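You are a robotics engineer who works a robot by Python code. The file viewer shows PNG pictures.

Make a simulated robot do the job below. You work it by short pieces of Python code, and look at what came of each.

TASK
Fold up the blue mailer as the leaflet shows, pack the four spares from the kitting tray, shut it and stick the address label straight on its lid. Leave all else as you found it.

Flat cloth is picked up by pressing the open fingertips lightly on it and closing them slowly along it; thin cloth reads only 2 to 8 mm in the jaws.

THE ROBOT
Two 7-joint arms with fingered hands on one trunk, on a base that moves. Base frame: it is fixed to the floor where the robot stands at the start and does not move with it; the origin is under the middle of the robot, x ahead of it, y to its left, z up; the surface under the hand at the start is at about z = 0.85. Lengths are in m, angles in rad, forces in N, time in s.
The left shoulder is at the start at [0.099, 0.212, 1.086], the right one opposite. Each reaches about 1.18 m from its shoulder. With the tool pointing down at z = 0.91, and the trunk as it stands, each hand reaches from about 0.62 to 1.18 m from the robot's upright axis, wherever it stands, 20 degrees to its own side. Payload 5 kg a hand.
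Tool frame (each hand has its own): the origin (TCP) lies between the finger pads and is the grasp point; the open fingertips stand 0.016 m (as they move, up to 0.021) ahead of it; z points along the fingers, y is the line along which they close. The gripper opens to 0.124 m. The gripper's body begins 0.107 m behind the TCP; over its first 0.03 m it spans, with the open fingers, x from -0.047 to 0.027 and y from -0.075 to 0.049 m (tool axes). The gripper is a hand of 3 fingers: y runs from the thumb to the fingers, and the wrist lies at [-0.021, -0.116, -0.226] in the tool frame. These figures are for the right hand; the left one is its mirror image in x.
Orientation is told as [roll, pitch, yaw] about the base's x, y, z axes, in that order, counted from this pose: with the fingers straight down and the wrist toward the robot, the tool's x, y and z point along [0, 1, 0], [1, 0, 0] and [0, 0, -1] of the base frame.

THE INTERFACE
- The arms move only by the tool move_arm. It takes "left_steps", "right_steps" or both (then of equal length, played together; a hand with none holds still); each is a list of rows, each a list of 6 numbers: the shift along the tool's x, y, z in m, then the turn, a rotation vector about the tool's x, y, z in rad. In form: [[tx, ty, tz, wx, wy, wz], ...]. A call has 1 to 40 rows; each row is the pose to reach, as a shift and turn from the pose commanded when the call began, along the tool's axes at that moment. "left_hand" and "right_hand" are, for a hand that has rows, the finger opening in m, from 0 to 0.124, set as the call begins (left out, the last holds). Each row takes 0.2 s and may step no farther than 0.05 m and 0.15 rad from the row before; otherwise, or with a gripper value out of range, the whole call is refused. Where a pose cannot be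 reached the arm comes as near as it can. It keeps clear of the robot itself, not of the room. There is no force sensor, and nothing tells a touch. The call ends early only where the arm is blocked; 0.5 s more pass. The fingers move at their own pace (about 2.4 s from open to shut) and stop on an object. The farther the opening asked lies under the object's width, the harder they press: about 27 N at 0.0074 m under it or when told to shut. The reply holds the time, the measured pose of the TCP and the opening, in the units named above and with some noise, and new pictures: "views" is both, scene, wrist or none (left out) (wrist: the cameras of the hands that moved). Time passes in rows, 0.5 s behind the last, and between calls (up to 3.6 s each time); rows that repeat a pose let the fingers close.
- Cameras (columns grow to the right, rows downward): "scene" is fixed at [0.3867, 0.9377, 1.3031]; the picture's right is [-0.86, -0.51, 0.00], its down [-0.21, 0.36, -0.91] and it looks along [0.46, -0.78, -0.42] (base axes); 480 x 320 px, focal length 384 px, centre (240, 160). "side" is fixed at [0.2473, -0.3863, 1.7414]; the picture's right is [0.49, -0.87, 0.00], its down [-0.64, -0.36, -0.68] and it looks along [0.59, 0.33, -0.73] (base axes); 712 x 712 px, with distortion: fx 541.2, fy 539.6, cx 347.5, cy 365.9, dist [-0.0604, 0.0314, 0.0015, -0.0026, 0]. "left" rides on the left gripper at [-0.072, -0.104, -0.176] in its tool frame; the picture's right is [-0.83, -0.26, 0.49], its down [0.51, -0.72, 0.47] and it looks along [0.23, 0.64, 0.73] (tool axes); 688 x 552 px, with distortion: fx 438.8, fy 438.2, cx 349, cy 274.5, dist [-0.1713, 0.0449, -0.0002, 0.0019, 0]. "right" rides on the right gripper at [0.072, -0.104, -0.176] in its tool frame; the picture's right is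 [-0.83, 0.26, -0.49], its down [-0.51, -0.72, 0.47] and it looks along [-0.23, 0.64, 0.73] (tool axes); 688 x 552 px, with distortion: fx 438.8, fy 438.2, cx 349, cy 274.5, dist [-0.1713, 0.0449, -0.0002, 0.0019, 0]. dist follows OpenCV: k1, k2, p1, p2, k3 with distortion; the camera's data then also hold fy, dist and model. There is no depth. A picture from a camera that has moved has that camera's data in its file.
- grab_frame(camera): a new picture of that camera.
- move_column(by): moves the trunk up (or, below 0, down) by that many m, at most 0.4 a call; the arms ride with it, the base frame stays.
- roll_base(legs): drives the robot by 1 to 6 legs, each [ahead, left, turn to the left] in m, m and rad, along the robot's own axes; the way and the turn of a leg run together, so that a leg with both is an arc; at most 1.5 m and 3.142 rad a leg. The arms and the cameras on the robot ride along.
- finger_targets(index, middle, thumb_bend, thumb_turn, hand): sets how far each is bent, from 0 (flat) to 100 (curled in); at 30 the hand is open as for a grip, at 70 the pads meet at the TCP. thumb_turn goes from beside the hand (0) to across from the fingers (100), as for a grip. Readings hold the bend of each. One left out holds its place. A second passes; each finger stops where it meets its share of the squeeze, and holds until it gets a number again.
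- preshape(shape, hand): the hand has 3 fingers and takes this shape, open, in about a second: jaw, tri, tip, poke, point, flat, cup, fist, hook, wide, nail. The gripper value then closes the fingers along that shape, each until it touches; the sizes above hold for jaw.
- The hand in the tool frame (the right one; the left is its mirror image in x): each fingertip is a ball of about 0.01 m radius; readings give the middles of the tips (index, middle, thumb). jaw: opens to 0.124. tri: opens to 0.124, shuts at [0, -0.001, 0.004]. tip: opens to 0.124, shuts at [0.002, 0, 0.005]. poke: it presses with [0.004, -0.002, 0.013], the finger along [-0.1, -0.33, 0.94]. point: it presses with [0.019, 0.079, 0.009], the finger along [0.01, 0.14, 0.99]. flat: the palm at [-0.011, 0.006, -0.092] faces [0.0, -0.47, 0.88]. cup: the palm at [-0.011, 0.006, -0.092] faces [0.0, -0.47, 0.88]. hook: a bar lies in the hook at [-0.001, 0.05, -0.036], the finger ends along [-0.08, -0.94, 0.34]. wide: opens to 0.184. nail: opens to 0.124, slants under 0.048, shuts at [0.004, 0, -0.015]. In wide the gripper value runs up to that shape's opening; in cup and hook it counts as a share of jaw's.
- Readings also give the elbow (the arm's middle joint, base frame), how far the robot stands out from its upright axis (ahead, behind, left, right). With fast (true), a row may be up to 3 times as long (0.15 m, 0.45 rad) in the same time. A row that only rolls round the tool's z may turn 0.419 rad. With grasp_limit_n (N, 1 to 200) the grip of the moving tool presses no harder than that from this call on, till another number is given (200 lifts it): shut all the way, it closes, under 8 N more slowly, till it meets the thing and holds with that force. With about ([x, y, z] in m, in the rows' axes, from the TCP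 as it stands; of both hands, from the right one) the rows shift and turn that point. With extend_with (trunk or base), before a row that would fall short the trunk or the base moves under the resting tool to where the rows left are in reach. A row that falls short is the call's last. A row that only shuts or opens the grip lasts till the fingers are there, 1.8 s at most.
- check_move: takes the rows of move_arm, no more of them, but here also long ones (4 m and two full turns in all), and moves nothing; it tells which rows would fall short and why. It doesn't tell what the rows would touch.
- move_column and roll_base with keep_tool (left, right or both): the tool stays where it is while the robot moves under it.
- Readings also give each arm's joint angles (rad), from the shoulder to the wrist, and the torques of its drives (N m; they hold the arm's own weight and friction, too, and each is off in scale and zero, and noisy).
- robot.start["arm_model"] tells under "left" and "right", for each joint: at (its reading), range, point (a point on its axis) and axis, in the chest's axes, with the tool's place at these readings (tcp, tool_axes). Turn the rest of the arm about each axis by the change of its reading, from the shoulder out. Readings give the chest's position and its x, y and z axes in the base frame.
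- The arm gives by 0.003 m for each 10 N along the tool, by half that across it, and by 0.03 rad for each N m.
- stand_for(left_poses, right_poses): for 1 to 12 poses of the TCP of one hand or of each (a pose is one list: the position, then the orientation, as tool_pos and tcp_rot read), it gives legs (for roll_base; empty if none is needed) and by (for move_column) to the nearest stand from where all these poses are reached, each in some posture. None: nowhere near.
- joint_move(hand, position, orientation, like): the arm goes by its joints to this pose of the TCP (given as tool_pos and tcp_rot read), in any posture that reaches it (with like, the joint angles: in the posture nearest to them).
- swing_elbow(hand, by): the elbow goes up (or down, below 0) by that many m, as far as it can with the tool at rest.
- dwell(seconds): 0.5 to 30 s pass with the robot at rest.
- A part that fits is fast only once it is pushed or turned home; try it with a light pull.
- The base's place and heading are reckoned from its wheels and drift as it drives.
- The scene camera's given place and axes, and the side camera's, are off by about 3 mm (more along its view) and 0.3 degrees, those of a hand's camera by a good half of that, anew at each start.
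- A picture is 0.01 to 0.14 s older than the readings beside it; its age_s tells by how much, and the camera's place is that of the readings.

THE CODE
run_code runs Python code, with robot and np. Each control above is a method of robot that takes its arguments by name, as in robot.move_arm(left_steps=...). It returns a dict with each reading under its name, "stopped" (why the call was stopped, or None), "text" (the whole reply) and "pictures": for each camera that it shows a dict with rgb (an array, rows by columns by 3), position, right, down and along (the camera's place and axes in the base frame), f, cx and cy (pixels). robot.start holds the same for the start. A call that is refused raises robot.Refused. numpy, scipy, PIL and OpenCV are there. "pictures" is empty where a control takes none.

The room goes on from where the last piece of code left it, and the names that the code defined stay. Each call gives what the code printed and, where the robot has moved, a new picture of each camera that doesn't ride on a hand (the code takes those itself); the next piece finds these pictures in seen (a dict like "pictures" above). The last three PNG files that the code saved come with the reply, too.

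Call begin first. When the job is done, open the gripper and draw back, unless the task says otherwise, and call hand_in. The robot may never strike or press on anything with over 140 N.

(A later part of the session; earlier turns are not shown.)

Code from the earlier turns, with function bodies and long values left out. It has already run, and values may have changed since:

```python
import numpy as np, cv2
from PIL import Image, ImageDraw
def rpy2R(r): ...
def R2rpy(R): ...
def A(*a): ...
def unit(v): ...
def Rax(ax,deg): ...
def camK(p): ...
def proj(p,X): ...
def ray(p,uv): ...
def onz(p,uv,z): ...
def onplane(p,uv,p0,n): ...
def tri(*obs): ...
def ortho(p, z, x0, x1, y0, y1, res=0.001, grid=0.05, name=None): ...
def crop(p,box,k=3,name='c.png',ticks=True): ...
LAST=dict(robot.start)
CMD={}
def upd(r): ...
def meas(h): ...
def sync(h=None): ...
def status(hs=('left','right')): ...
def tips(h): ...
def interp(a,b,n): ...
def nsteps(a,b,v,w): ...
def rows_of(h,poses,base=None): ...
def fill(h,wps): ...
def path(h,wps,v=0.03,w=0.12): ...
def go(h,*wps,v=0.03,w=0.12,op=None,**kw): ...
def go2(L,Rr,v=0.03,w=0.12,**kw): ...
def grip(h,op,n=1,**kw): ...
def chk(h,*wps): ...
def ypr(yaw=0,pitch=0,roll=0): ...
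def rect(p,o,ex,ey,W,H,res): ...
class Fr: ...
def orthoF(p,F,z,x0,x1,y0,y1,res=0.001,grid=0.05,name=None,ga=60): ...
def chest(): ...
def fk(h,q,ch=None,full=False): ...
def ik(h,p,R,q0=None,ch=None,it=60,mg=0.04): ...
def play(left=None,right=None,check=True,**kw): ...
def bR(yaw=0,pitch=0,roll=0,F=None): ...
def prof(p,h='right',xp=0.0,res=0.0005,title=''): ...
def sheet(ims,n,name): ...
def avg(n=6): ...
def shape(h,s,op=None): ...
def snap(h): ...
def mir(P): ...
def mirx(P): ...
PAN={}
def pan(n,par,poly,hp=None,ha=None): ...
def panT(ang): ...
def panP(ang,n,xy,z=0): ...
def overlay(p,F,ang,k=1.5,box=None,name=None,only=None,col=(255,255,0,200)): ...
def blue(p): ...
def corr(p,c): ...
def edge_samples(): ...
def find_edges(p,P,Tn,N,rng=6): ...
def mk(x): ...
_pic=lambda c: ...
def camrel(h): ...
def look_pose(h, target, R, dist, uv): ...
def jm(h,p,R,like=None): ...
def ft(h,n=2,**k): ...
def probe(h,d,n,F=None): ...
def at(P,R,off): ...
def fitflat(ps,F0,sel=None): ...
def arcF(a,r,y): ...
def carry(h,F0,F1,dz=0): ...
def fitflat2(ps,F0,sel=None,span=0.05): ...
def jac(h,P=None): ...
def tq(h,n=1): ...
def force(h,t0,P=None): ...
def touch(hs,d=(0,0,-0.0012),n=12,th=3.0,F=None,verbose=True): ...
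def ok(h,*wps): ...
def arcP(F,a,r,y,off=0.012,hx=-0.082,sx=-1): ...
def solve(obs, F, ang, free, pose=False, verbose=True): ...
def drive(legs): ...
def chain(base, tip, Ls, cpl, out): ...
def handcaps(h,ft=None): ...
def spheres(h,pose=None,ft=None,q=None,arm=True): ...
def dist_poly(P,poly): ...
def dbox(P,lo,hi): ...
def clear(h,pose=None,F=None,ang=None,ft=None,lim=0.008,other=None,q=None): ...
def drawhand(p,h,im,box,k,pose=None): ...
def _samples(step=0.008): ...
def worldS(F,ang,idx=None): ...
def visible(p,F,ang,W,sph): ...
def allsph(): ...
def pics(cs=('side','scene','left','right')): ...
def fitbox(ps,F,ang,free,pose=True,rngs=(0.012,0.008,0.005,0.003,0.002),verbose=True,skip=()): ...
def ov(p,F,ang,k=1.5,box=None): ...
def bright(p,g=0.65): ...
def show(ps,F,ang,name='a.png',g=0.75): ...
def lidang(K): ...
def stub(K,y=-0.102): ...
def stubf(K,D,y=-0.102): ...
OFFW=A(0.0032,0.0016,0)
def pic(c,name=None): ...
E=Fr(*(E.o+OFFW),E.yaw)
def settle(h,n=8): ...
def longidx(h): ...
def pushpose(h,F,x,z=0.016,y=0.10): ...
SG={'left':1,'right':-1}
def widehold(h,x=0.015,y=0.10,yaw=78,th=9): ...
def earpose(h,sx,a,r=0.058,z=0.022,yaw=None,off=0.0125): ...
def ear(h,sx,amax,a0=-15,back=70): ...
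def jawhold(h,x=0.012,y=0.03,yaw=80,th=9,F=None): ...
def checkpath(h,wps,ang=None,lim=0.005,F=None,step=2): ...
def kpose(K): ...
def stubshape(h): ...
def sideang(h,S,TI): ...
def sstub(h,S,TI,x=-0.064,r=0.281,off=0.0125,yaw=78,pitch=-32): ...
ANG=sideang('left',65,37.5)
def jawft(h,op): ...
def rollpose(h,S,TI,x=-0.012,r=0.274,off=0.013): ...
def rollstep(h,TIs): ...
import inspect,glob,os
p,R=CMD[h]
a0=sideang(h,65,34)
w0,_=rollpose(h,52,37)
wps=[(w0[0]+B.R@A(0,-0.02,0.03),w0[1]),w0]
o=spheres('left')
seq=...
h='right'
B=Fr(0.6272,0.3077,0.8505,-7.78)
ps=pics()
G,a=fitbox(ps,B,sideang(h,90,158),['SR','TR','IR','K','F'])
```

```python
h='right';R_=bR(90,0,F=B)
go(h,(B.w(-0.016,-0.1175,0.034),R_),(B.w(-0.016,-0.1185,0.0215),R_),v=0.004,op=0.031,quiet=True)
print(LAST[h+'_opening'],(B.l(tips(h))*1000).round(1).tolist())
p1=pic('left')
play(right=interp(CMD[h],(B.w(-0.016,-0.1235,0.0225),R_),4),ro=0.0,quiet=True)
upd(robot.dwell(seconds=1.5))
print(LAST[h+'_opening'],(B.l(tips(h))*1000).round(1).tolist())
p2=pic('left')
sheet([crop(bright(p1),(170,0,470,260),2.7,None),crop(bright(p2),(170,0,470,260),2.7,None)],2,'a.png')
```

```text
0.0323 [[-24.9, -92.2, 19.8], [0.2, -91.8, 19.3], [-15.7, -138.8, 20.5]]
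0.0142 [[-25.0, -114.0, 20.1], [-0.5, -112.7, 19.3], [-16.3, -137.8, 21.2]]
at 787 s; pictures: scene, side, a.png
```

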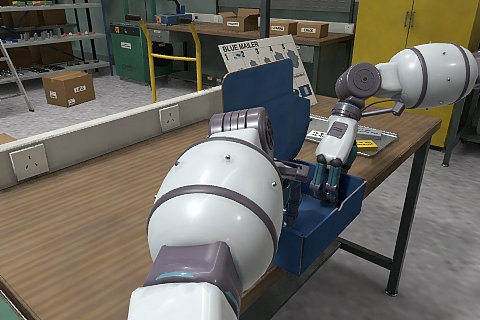

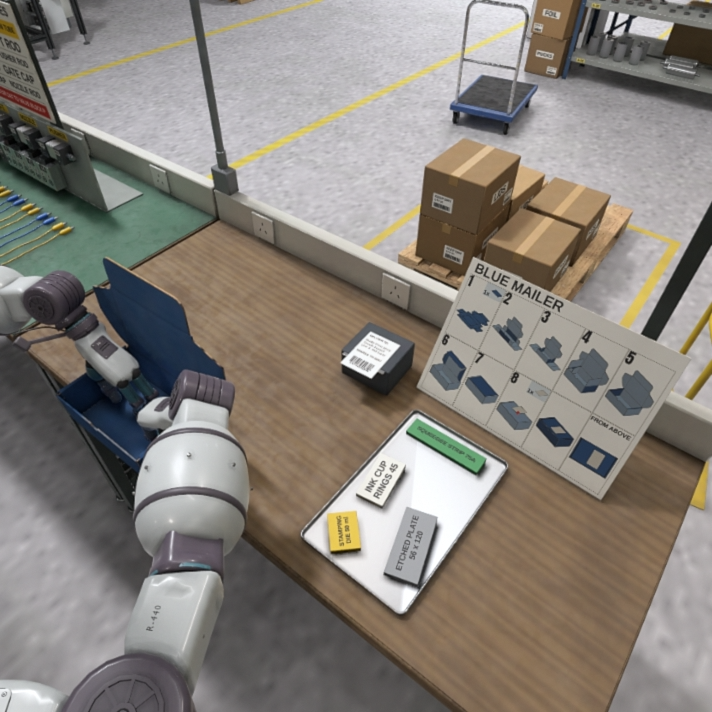

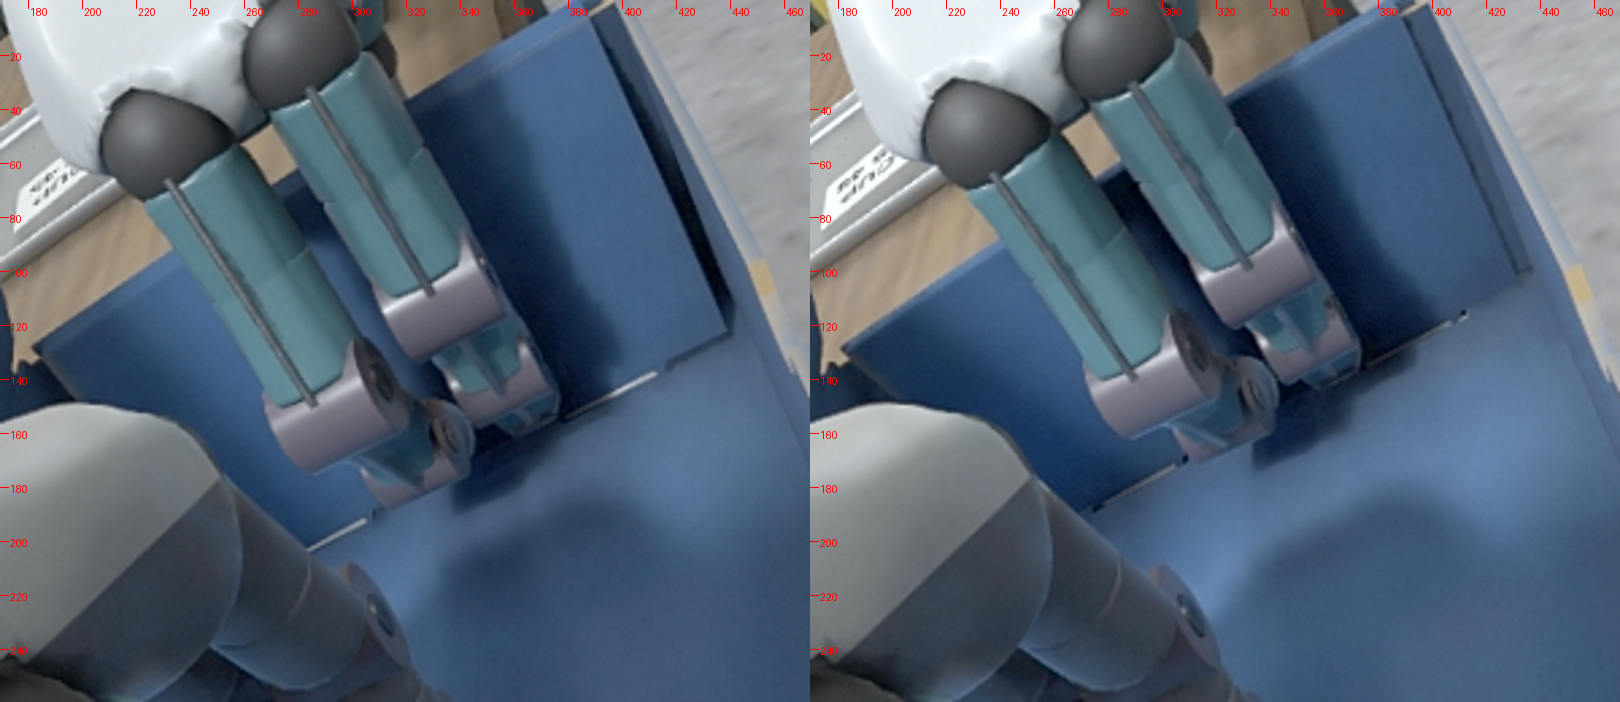

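```python
h='right'
upd(robot.dwell(seconds=1.0));print(LAST[h+'_opening'],(B.l(tips(h))*1000).round(1).tolist())
p,R=CMD[h];go(h,p-A(0,0,0.003),v=0.0015,quiet=True);upd(robot.dwell(seconds=0.5))
print(LAST[h+'_opening'],(B.l(tips(h))*1000).round(1).tolist())
p1=pic('left')
go(h,p,op=0.05,quiet=True);upd(robot.dwell(seconds=1.0))
go(h,B.w(-0.016,-0.1235,0.13),v=0.02)
ps=pics();p2=ps[2]
G,a=fitbox(ps,B,sideang(h,90,180),['SR','TR','IR','K','F']);show(ps,G,a,'b.png')
sheet([crop(bright(p1),(230,40,450,230),3.6,None),crop(bright(p2),(230,40,450,230),3.6,None)],2,'a.png')
```

```text
0.0142 [[-25.0, -114.0, 20.1], [-0.5, -112.7, 19.3], [-16.3, -137.8, 21.2]]
0.0142 [[-24.8, -114.0, 19.9], [-0.3, -112.6, 19.1], [-15.9, -137.7, 20.9]]
right p [0.5942 0.1867 0.9813] rpy [-0.1 -0.3 82.3] err mm [-0.4 -0.8  0.8] deg [ 0.3 -0.2  0.1] op 0.0489 bend [54.0, 54.0, 54.0, 100.0] q [ 2.1   0.91 -1.51  1.75  2.06 -1.18 -0.87]
Fr(0.6257,0.3097,0.8505,-8.03) E [ 38.3 -14.2] {'SR': 91.3, 'TR': 57.9, 'IR': 116.2, 'K': 86.2, 'F': 88.5} n [159, 189, 193, 164] med mm 0.46
at 792 s; pictures: scene, side, b.png, a.png
```

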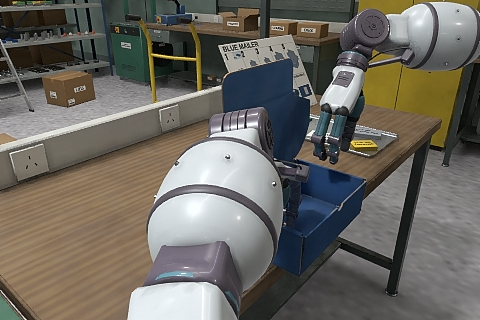

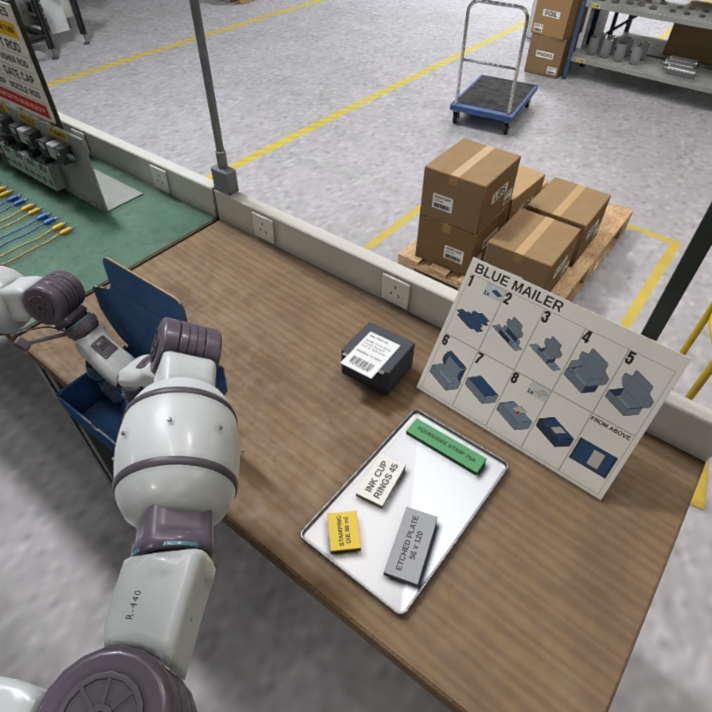

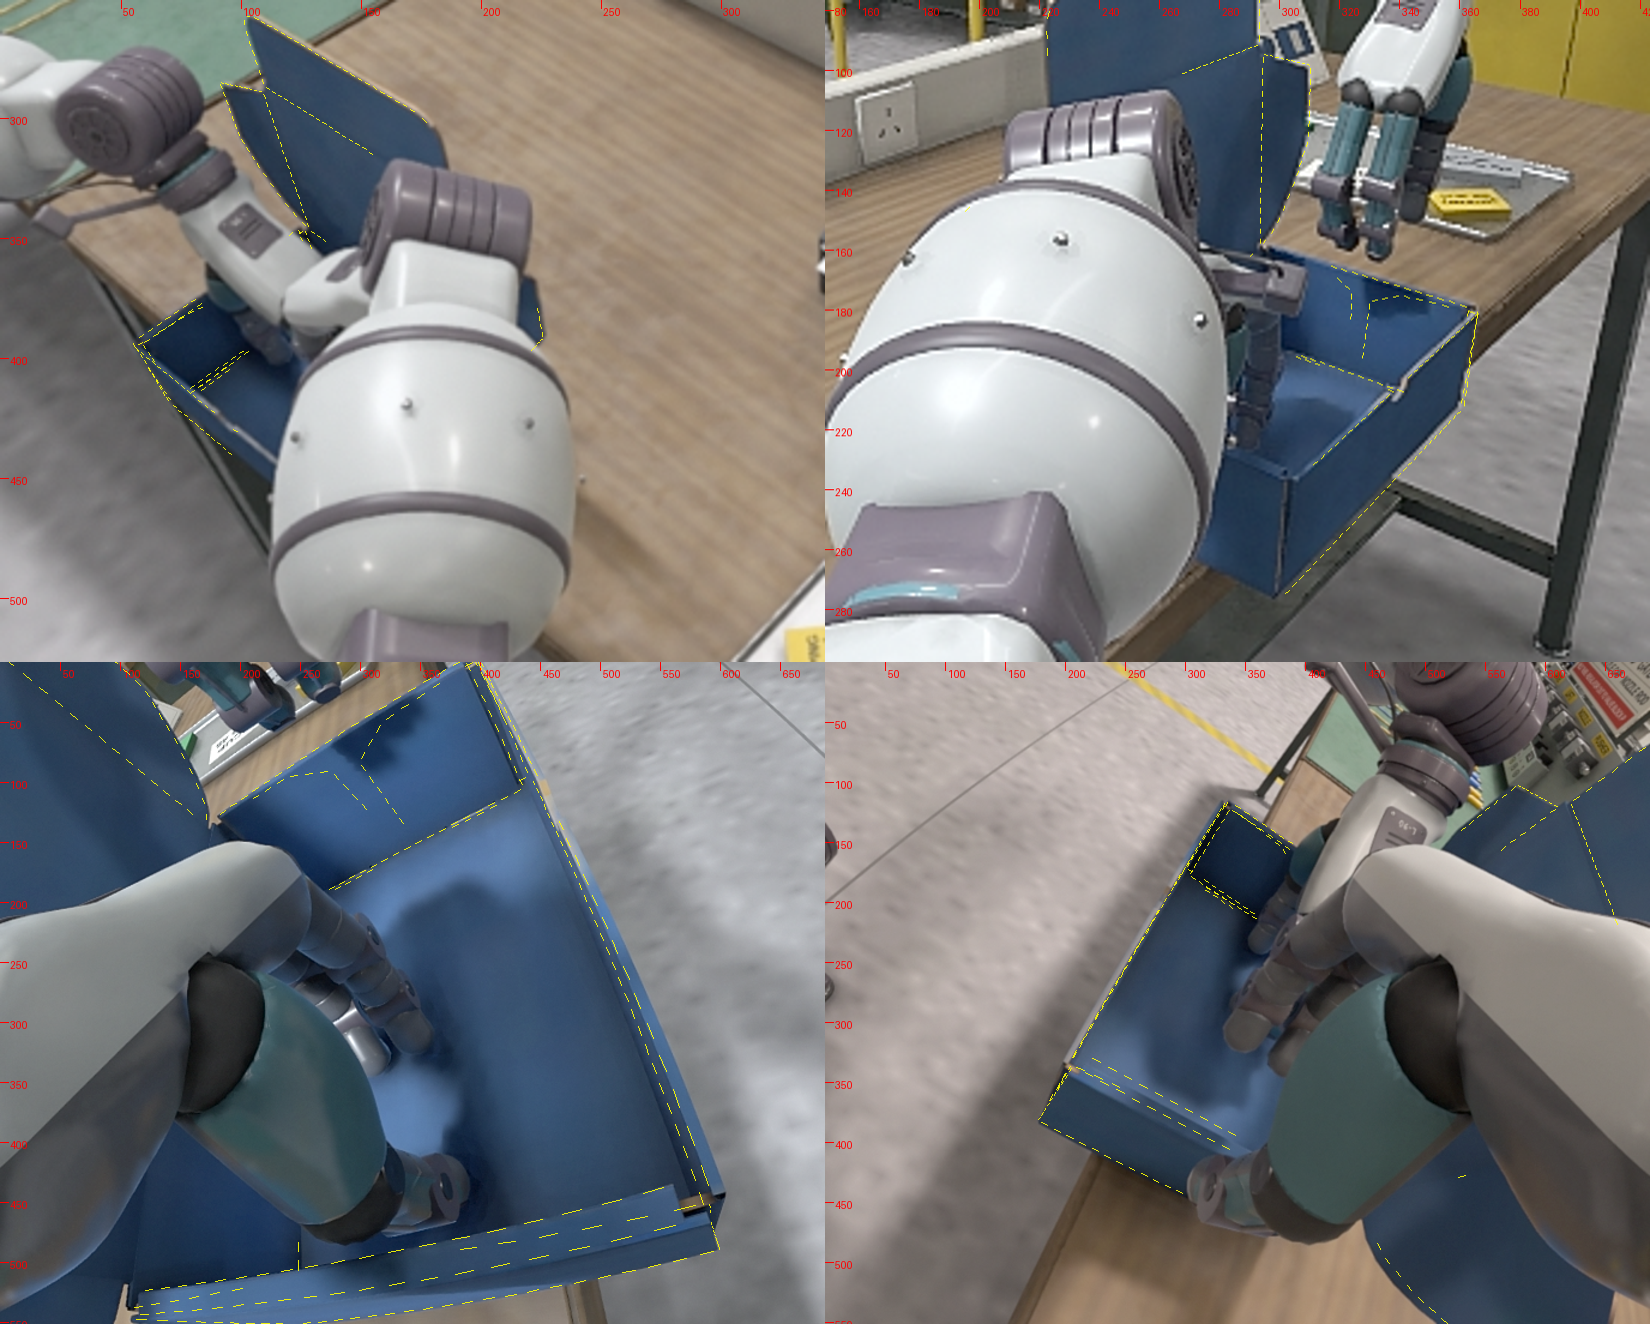

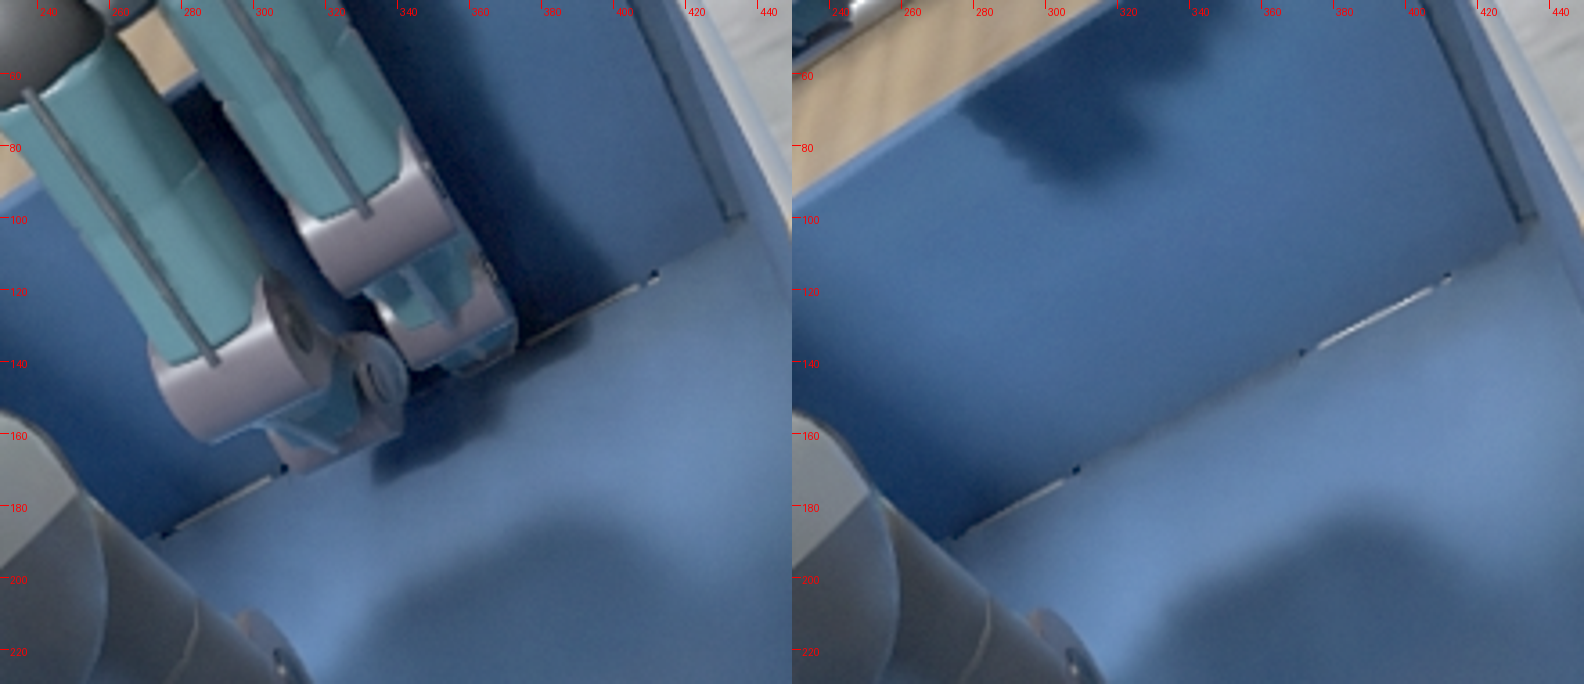

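```python
ANG.update(SR=90,TR=90,IR=90,F=88,K=86.3,D=1,eFR=90,eKR=90,eFL=90,eKL=90)
p,R=CMD['left'];go('left',p+A(0,0,0.012),v=0.006,quiet=True)
wps=[B.w(0.005,0.05,0.06),B.w(0.0,0.05,0.13),(B.w(-0.016,0.1235,0.13),bR(-90,0,F=B))]
checkpath('left',wps);go('left',*wps,v=0.02)
ps=pics()
G,a=fitbox(ps,B,ANG,['SR','SL','K','F','D'],skip=('eFR','eKR','eFL','eKL'));show(ps,G,a,'b.png')
def rectwall(p,F,sg):
    ys=np.arange(-0.085,0.085,0.00016);zs=np.arange(0.02,-0.01,-0.00016)
    X=F.w(np.stack(np.broadcast_arrays(ys[None,:],sg*0.119,zs[:,None]),-1));uv=proj(p,X).astype(np.float32)
    return Image.fromarray(cv2.remap(bright(p,0.55)['rgb'],uv[...,0],uv[...,1],cv2.INTER_CUBIC))
sheet([rectwall(ps[2],G,-1),rectwall(ps[3],G,1)],1,'a.png')
for n in ('D','U','wL','F'): print(n,(PAN[n]['poly']*1000).round(1)[:,:2].tolist())
```

```text
left p [0.6289 0.4331 0.9809] rpy [ -0.1  -0.1 -97.9] err mm [0.8 0.9 0.4] deg [-0.   0.1 -0.1] op 0.0496 bend [54.0, 54.0, 54.0, 100.0] q [ 1.78  0.83 -1.07  1.85  1.76 -1.32 -0.56]
Fr(0.6271,0.3091,0.8505,-7.83) E [ 39.8 -14.6] {'SR': 89.2, 'SL': 89.1, 'K': 86.3, 'F': 88.3, 'D': 1.3} n [156, 197, 178, 170] med mm 0.43
D [[163.0, 118.5], [324.5, 118.5], [324.5, -118.5], [163.0, -118.5]]
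U [[324.5, 113.0], [380.0, 113.0], [393.0, 108.0], [399.0, 94.0], [399.0, -94.0], [393.0, -108.0], [380.0, -113.0], [324.5, -113.0]]
wL [[166.0, 118.5], [169.4, 132.0], [182.0, 150.0], [206.0, 171.0], [233.0, 189.2], [293.0, 189.2], [316.4, 118.5]]
F [[-82.0, 124.5], [-162.5, 124.5], [-162.5, 11.0], [-155.0, 8.0], [-152.0, 0.0], [-155.0, -8.0], [-162.5, -11.0], [-162.5, -124.5], [-82.0, -124.5]]
at 796 s; pictures: scene, side, b.png, a.png
```

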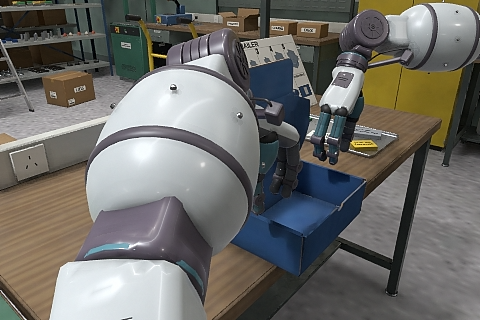

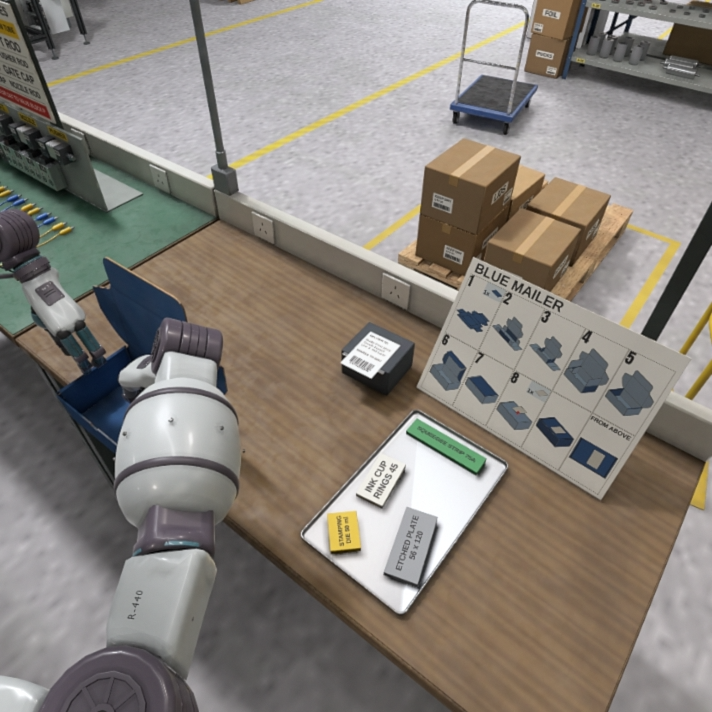

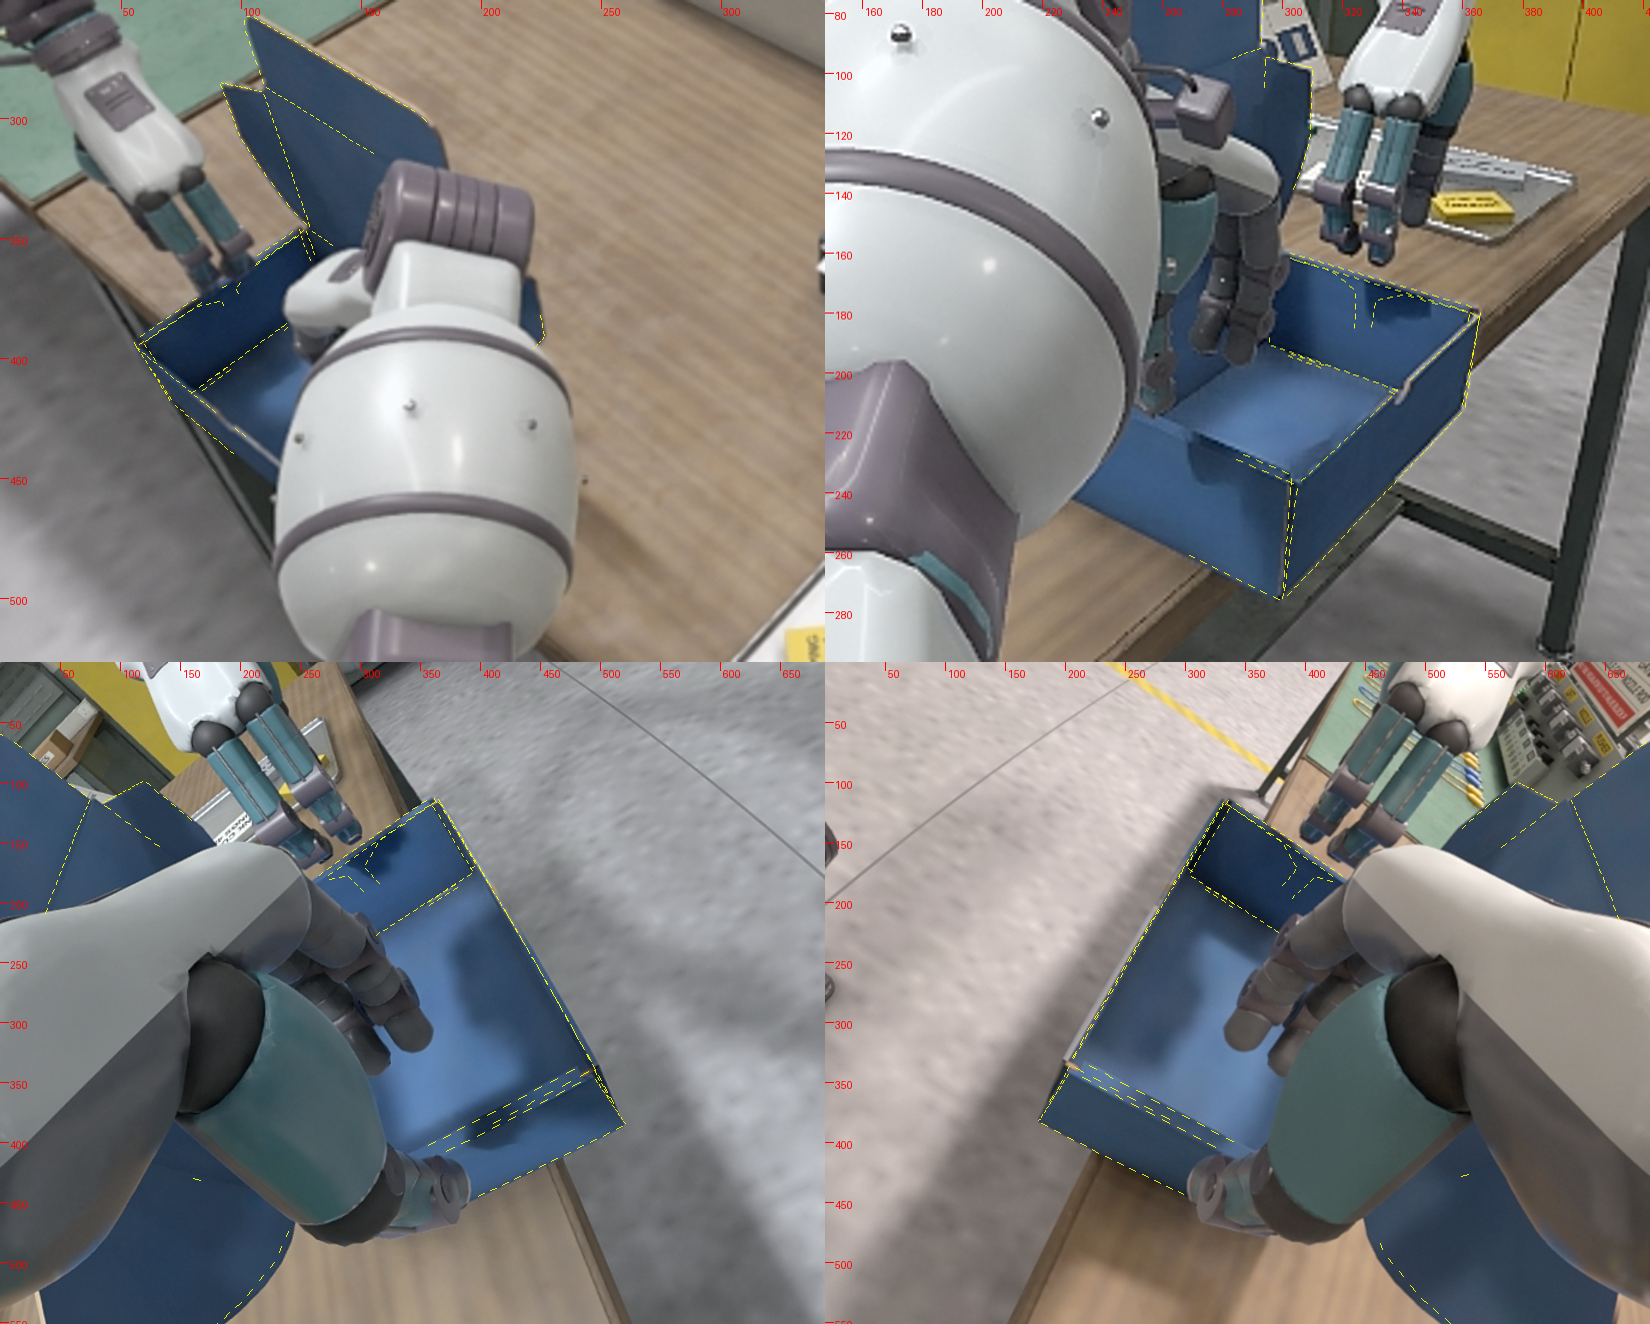

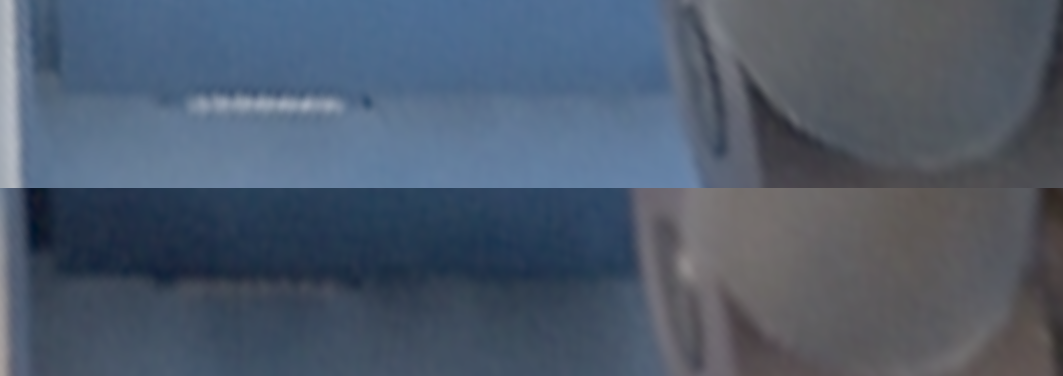

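```python
B=G
def wallpose(h,F,z): return (F.w(-0.016,SG[h]*0.1245,z),bR(-SG[h]*90,0,F=F))
go2([wallpose('left',B,0.13),wallpose('left',B,0.025)],[wallpose('right',B,0.13),wallpose('right',B,0.025)],v=0.02,quiet=True)
play(left=[CMD['left']]*2,right=[CMD['right']]*2,lo=0.0,ro=0.0,quiet=True);upd(robot.dwell(seconds=1.5))
for h in SG: print(h,LAST[h+'_opening'],(B.l(tips(h))*1000).round(1).tolist())
c=E.w(0.125,-0.0146,0);B1=Fr(c[0],c[1],0.8505,-9.6);print(B1)
print(ok('left',wallpose('left',B1,0.026)),ok('right',wallpose('right',B1,0.026)))
go2([wallpose('left',B1,0.0255)],[wallpose('right',B1,0.0255)],v=0.008)
play(left=[CMD['left']]*2,right=[CMD['right']]*2,lo=0.05,ro=0.05,quiet=True);upd(robot.dwell(seconds=1.2))
go2([wallpose('left',B1,0.14)],[wallpose('right',B1,0.14)],v=0.02,quiet=True)
ps=pics()
G,a=fitbox(ps,B1,ANG,['SR','SL','K','F','D'],skip=('eFR','eKR','eFL','eKL'));show(ps,G,a)
```

```text
left 0.0056 [[-26.8, 112.5, 21.3], [-1.5, 112.3, 20.0], [-17.3, 134.7, 21.8]]
right 0.0038 [[-21.4, -116.8, 21.6], [0.8, -115.8, 20.6], [-15.0, -139.5, 22.3]]
Fr(0.7111,0.2949,0.8505,-9.60)
OK OK
left p [0.7151 0.4217 0.8764] rpy [ -0.3  -0.2 -99.5] err mm [-1.   1.4  0.4] deg [-0.2  0.3  0.1] op 0.0056 bend [69.0, 68.0, 69.0, 100.0] q [ 1.7   0.71 -1.12  1.55  1.72 -1.28 -0.83]
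right p [0.6755 0.1755 0.8766] rpy [ 0.2 -0.3 80.7] err mm [0.9 0.7 0.6] deg [0.4 0.2 0.3] op 0.0038 bend [71.0, 70.0, 66.0, 100.0] q [ 1.98  0.77 -1.54  1.49  2.03 -1.12 -1.03]
Fr(0.7108,0.2939,0.8505,-9.33) E [124.9 -15.6] {'SR': 89.2, 'SL': 89.3, 'K': 86.4, 'F': 87.0, 'D': 1.1} n [152, 232, 169, 168] med mm 0.37
at 810 s; pictures: scene, side, a.png
```

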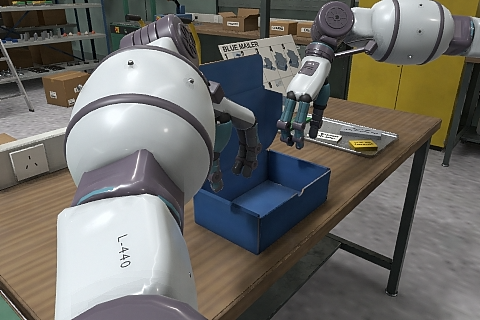

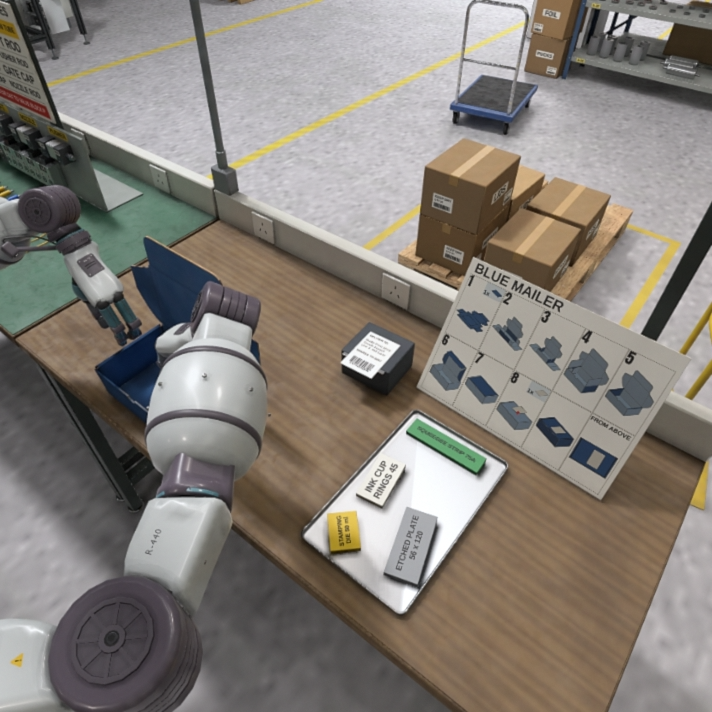

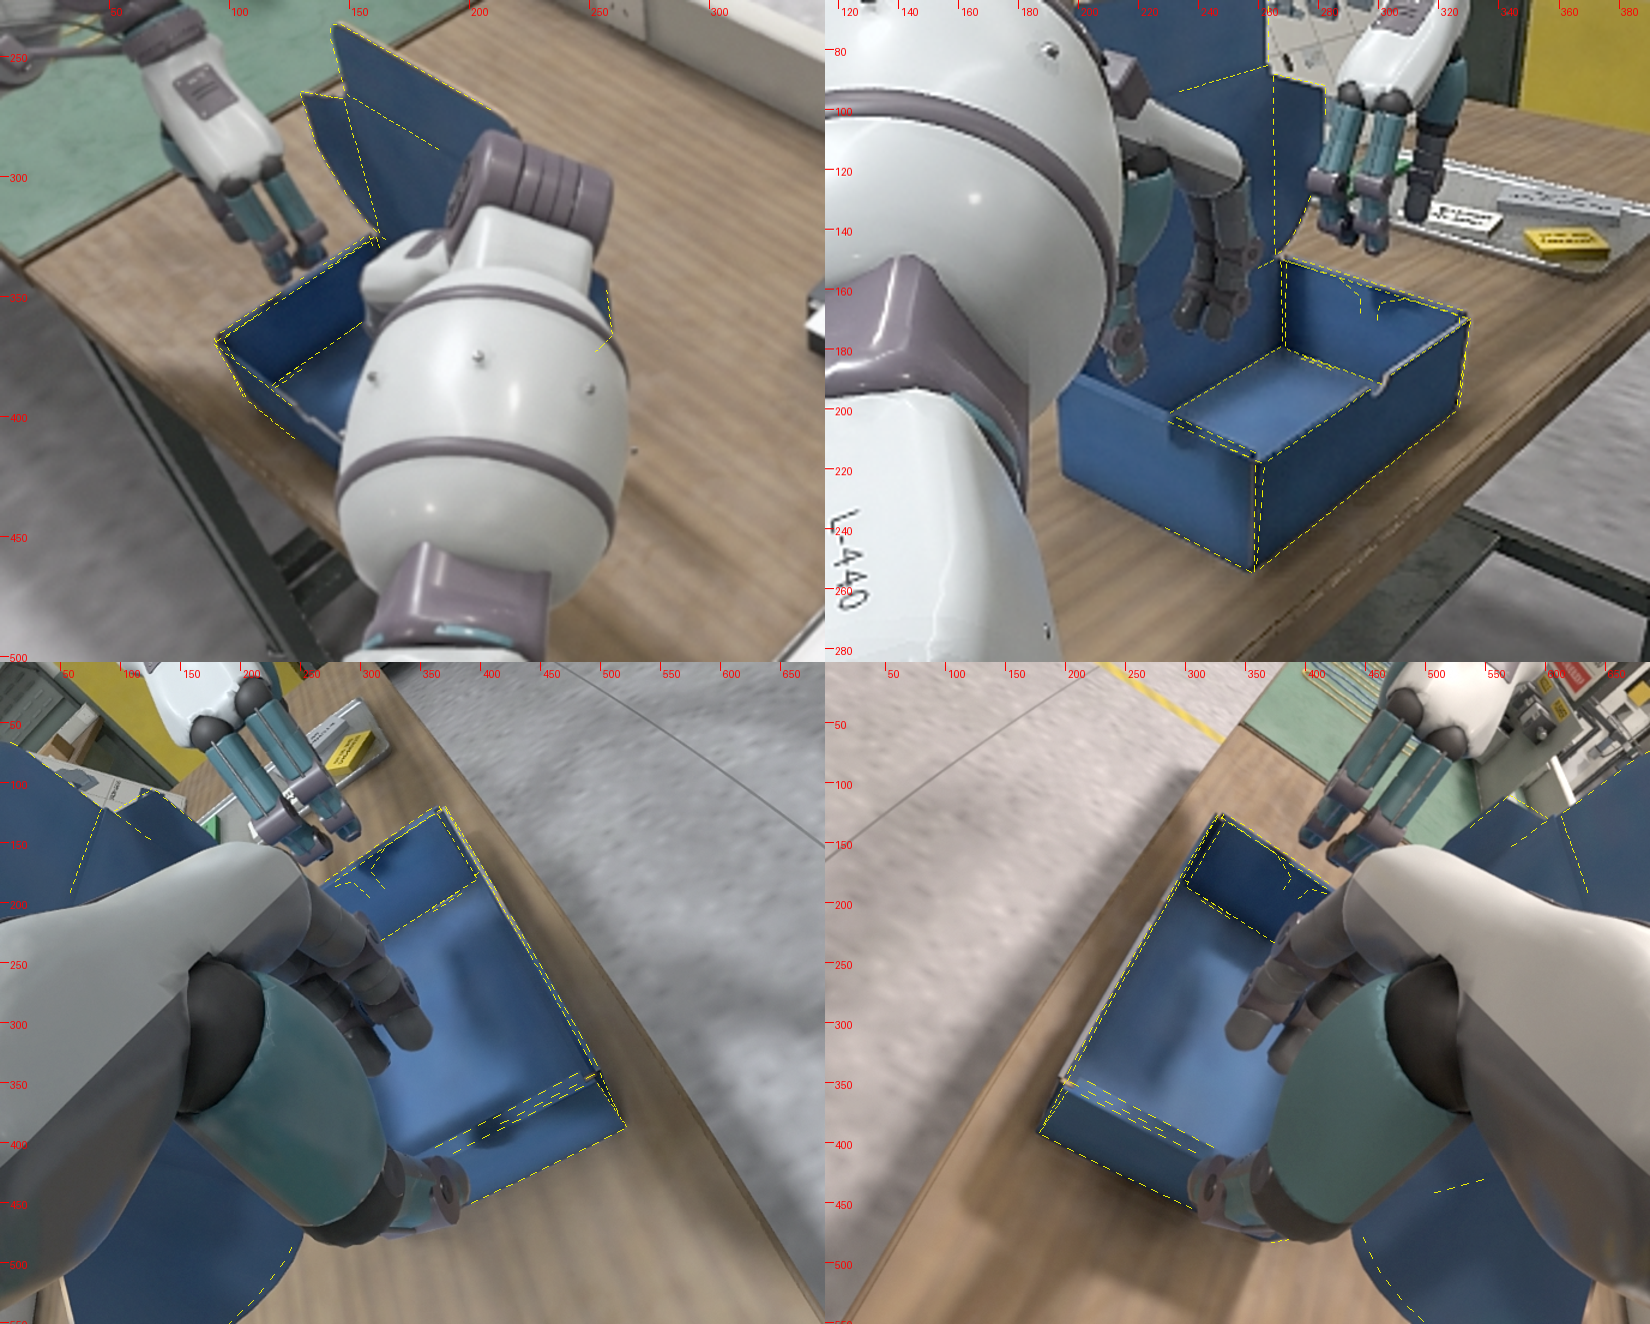

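```python
B=G;ANG.update(F=87,K=86.4,D=1.1,SR=89.3,SL=89.3)
wps=[B.w(-0.06,0.2,0.18),(B.w(-0.10,0.30,0.20),bR(-60,0,F=B))]
checkpath('left',wps);go('left',*wps)
print(OFFW, chest())
for P in [(0.878,-0.262),(0.745,-0.184),(0.617,-0.175),(0.66,-0.29)]:
    for yaw in (-30,-10,20,50,80):
        w=(A(*P,0.87)+OFFW,ypr(yaw));print(P,yaw,ok('right',(w[0]+A(0,0,0.15),w[1]),w)[:100],clear('right',w,lim=0.02))
```

```text
left p [0.6597 0.6055 1.0509] rpy [  0.    0.1 -69.4] err mm [-1.1 -0.6  0.4] deg [ 0.1  0.  -0.1] op 0.0504 bend [54.0, 54.0, 53.0, 100.0] q [ 1.8   1.16 -0.98  1.92  1.74 -1.28 -0.29]
[0.0032 0.0016 0.    ] (array([0.005 , 0.4511, 1.1937]), array([[ 0.8391,  0.1963,  0.5073],
       [-0.1678,  0.9805, -0.1018],
       [-0.5174,  0.0003,  0.8557]]))
(0.878, -0.262) -30 OK table:i3 4,m2 20,m3 4,t3 5
(0.878, -0.262) -10 right hand would fall short: row 1, 2 (row 1: the arm is stretched; short by 0.013 m and 0.035 rad;  table:i3 4,m2 20,m3 4,t3 5
(0.878, -0.262) 20 right hand would fall short: row 1, 2 (row 1: the arm is stretched; short by 0.089 m and 0.192 rad;  table:i3 4,m2 20,m3 4,t3 5
(0.878, -0.262) 50 right hand would fall short: row 1, 2 (row 1: the arm is stretched; short by 0.158 m and 0.175 rad;  table:i3 4,m2 20,m3 4,t3 5
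(0.878, -0.262) 80 right hand would fall short: row 1, 2 (row 1: the arm is stretched; short by 0.205 m and 0.0 rad; no table:i3 4,m2 20,m3 4,t3 5
(0.745, -0.184) -30 OK table:i3 4,m2 20,m3 4,t3 5
(0.745, -0.184) -10 OK table:i3 4,m2 20,m3 4,t3 5
(0.745, -0.184) 20 OK table:i3 4,m2 20,m3 4,t3 5
(0.745, -0.184) 50 OK table:i3 4,m2 20,m3 4,t3 5
(0.745, -0.184) 80 right hand would fall short: row 1, 2 (row 1: the arm is stretched; short by 0.026 m and 0.0 rad; th table:i3 4,m2 20,m3 4,t3 5
(0.617, -0.175) -30 OK table:i3 4,m2 20,m3 4,t3 5
(0.617, -0.175) -10 OK table:i3 4,m2 20,m3 4,t3 5
(0.617, -0.175) 20 OK table:i3 4,m2 20,m3 4,t3 5
(0.617, -0.175) 50 OK table:i3 4,m2 20,m3 4,t3 5
(0.617, -0.175) 80 OK table:i3 4,m2 20,m3 4,t3 5
(0.66, -0.29) -30 OK table:i3 4,m2 20,m3 4,t3 5
(0.66, -0.29) -10 OK table:i3 4,m2 20,m3 4,t3 5
(0.66, -0.29) 20 OK table:i3 4,m2 20,m3 4,t3 5
(0.66, -0.29) 50 OK table:i3 4,m2 20,m3 4,t3 5
(0.66, -0.29) 80 right hand would fall short: row 1, 2 (row 1: the arm is stretched; short by 0.03 m and 0.0 rad; the table:i3 4,m2 20,m3 4,t3 5
at 812 s; pictures: scene, side
```

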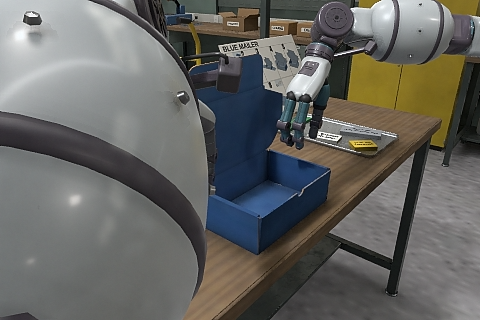

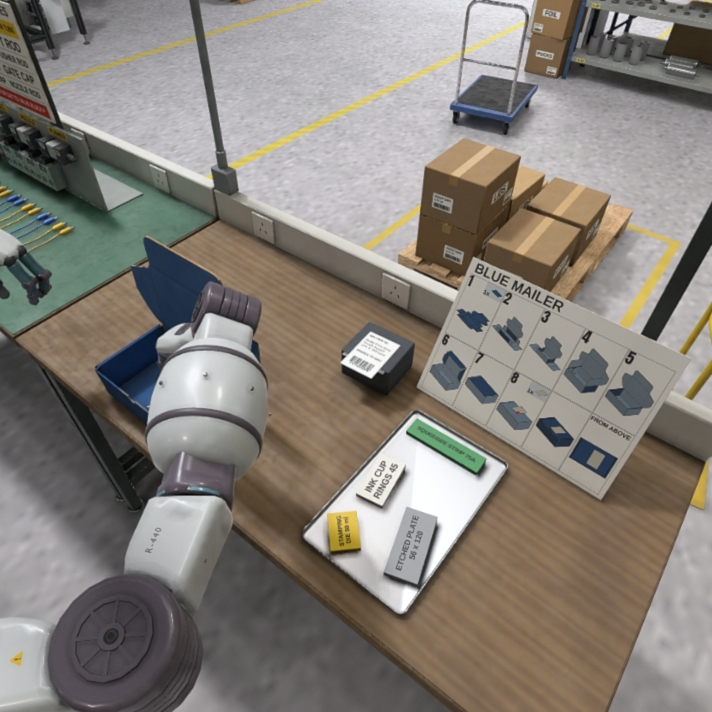

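```python
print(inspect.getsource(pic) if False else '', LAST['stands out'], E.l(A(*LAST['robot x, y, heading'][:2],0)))
go2([(B.w(-0.14,0.33,0.22),bR(-60,0,F=B))],[(B.w(-0.06,-0.15,0.20),bR(50,0,F=B))],quiet=True)
drive([[0.02,-0.25,0.0]])
status()
ps=pics()
for p in ps:
    try: print(p['hand'],end=' ');fitbox([p],B,ANG,[],skip=('eFR','eKR','eFL','eKL'))
    except Exception as e: print(e)
show(ps,B,ANG)
```

```text
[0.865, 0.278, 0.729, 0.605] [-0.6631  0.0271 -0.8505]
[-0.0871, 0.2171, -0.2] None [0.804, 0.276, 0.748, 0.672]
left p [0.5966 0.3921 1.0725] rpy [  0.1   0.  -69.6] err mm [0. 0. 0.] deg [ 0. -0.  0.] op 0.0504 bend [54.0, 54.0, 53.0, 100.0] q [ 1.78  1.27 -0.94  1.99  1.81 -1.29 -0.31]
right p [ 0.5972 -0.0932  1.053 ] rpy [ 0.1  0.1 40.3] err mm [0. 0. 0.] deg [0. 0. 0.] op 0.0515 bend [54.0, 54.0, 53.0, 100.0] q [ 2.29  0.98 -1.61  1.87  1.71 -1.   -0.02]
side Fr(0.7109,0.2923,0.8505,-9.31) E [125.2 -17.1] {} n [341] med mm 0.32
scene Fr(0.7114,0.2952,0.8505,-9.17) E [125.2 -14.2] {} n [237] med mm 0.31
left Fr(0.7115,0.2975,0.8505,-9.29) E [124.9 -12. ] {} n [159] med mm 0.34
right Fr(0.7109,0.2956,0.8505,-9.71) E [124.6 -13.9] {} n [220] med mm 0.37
at 819 s; pictures: scene, side, a.png
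```

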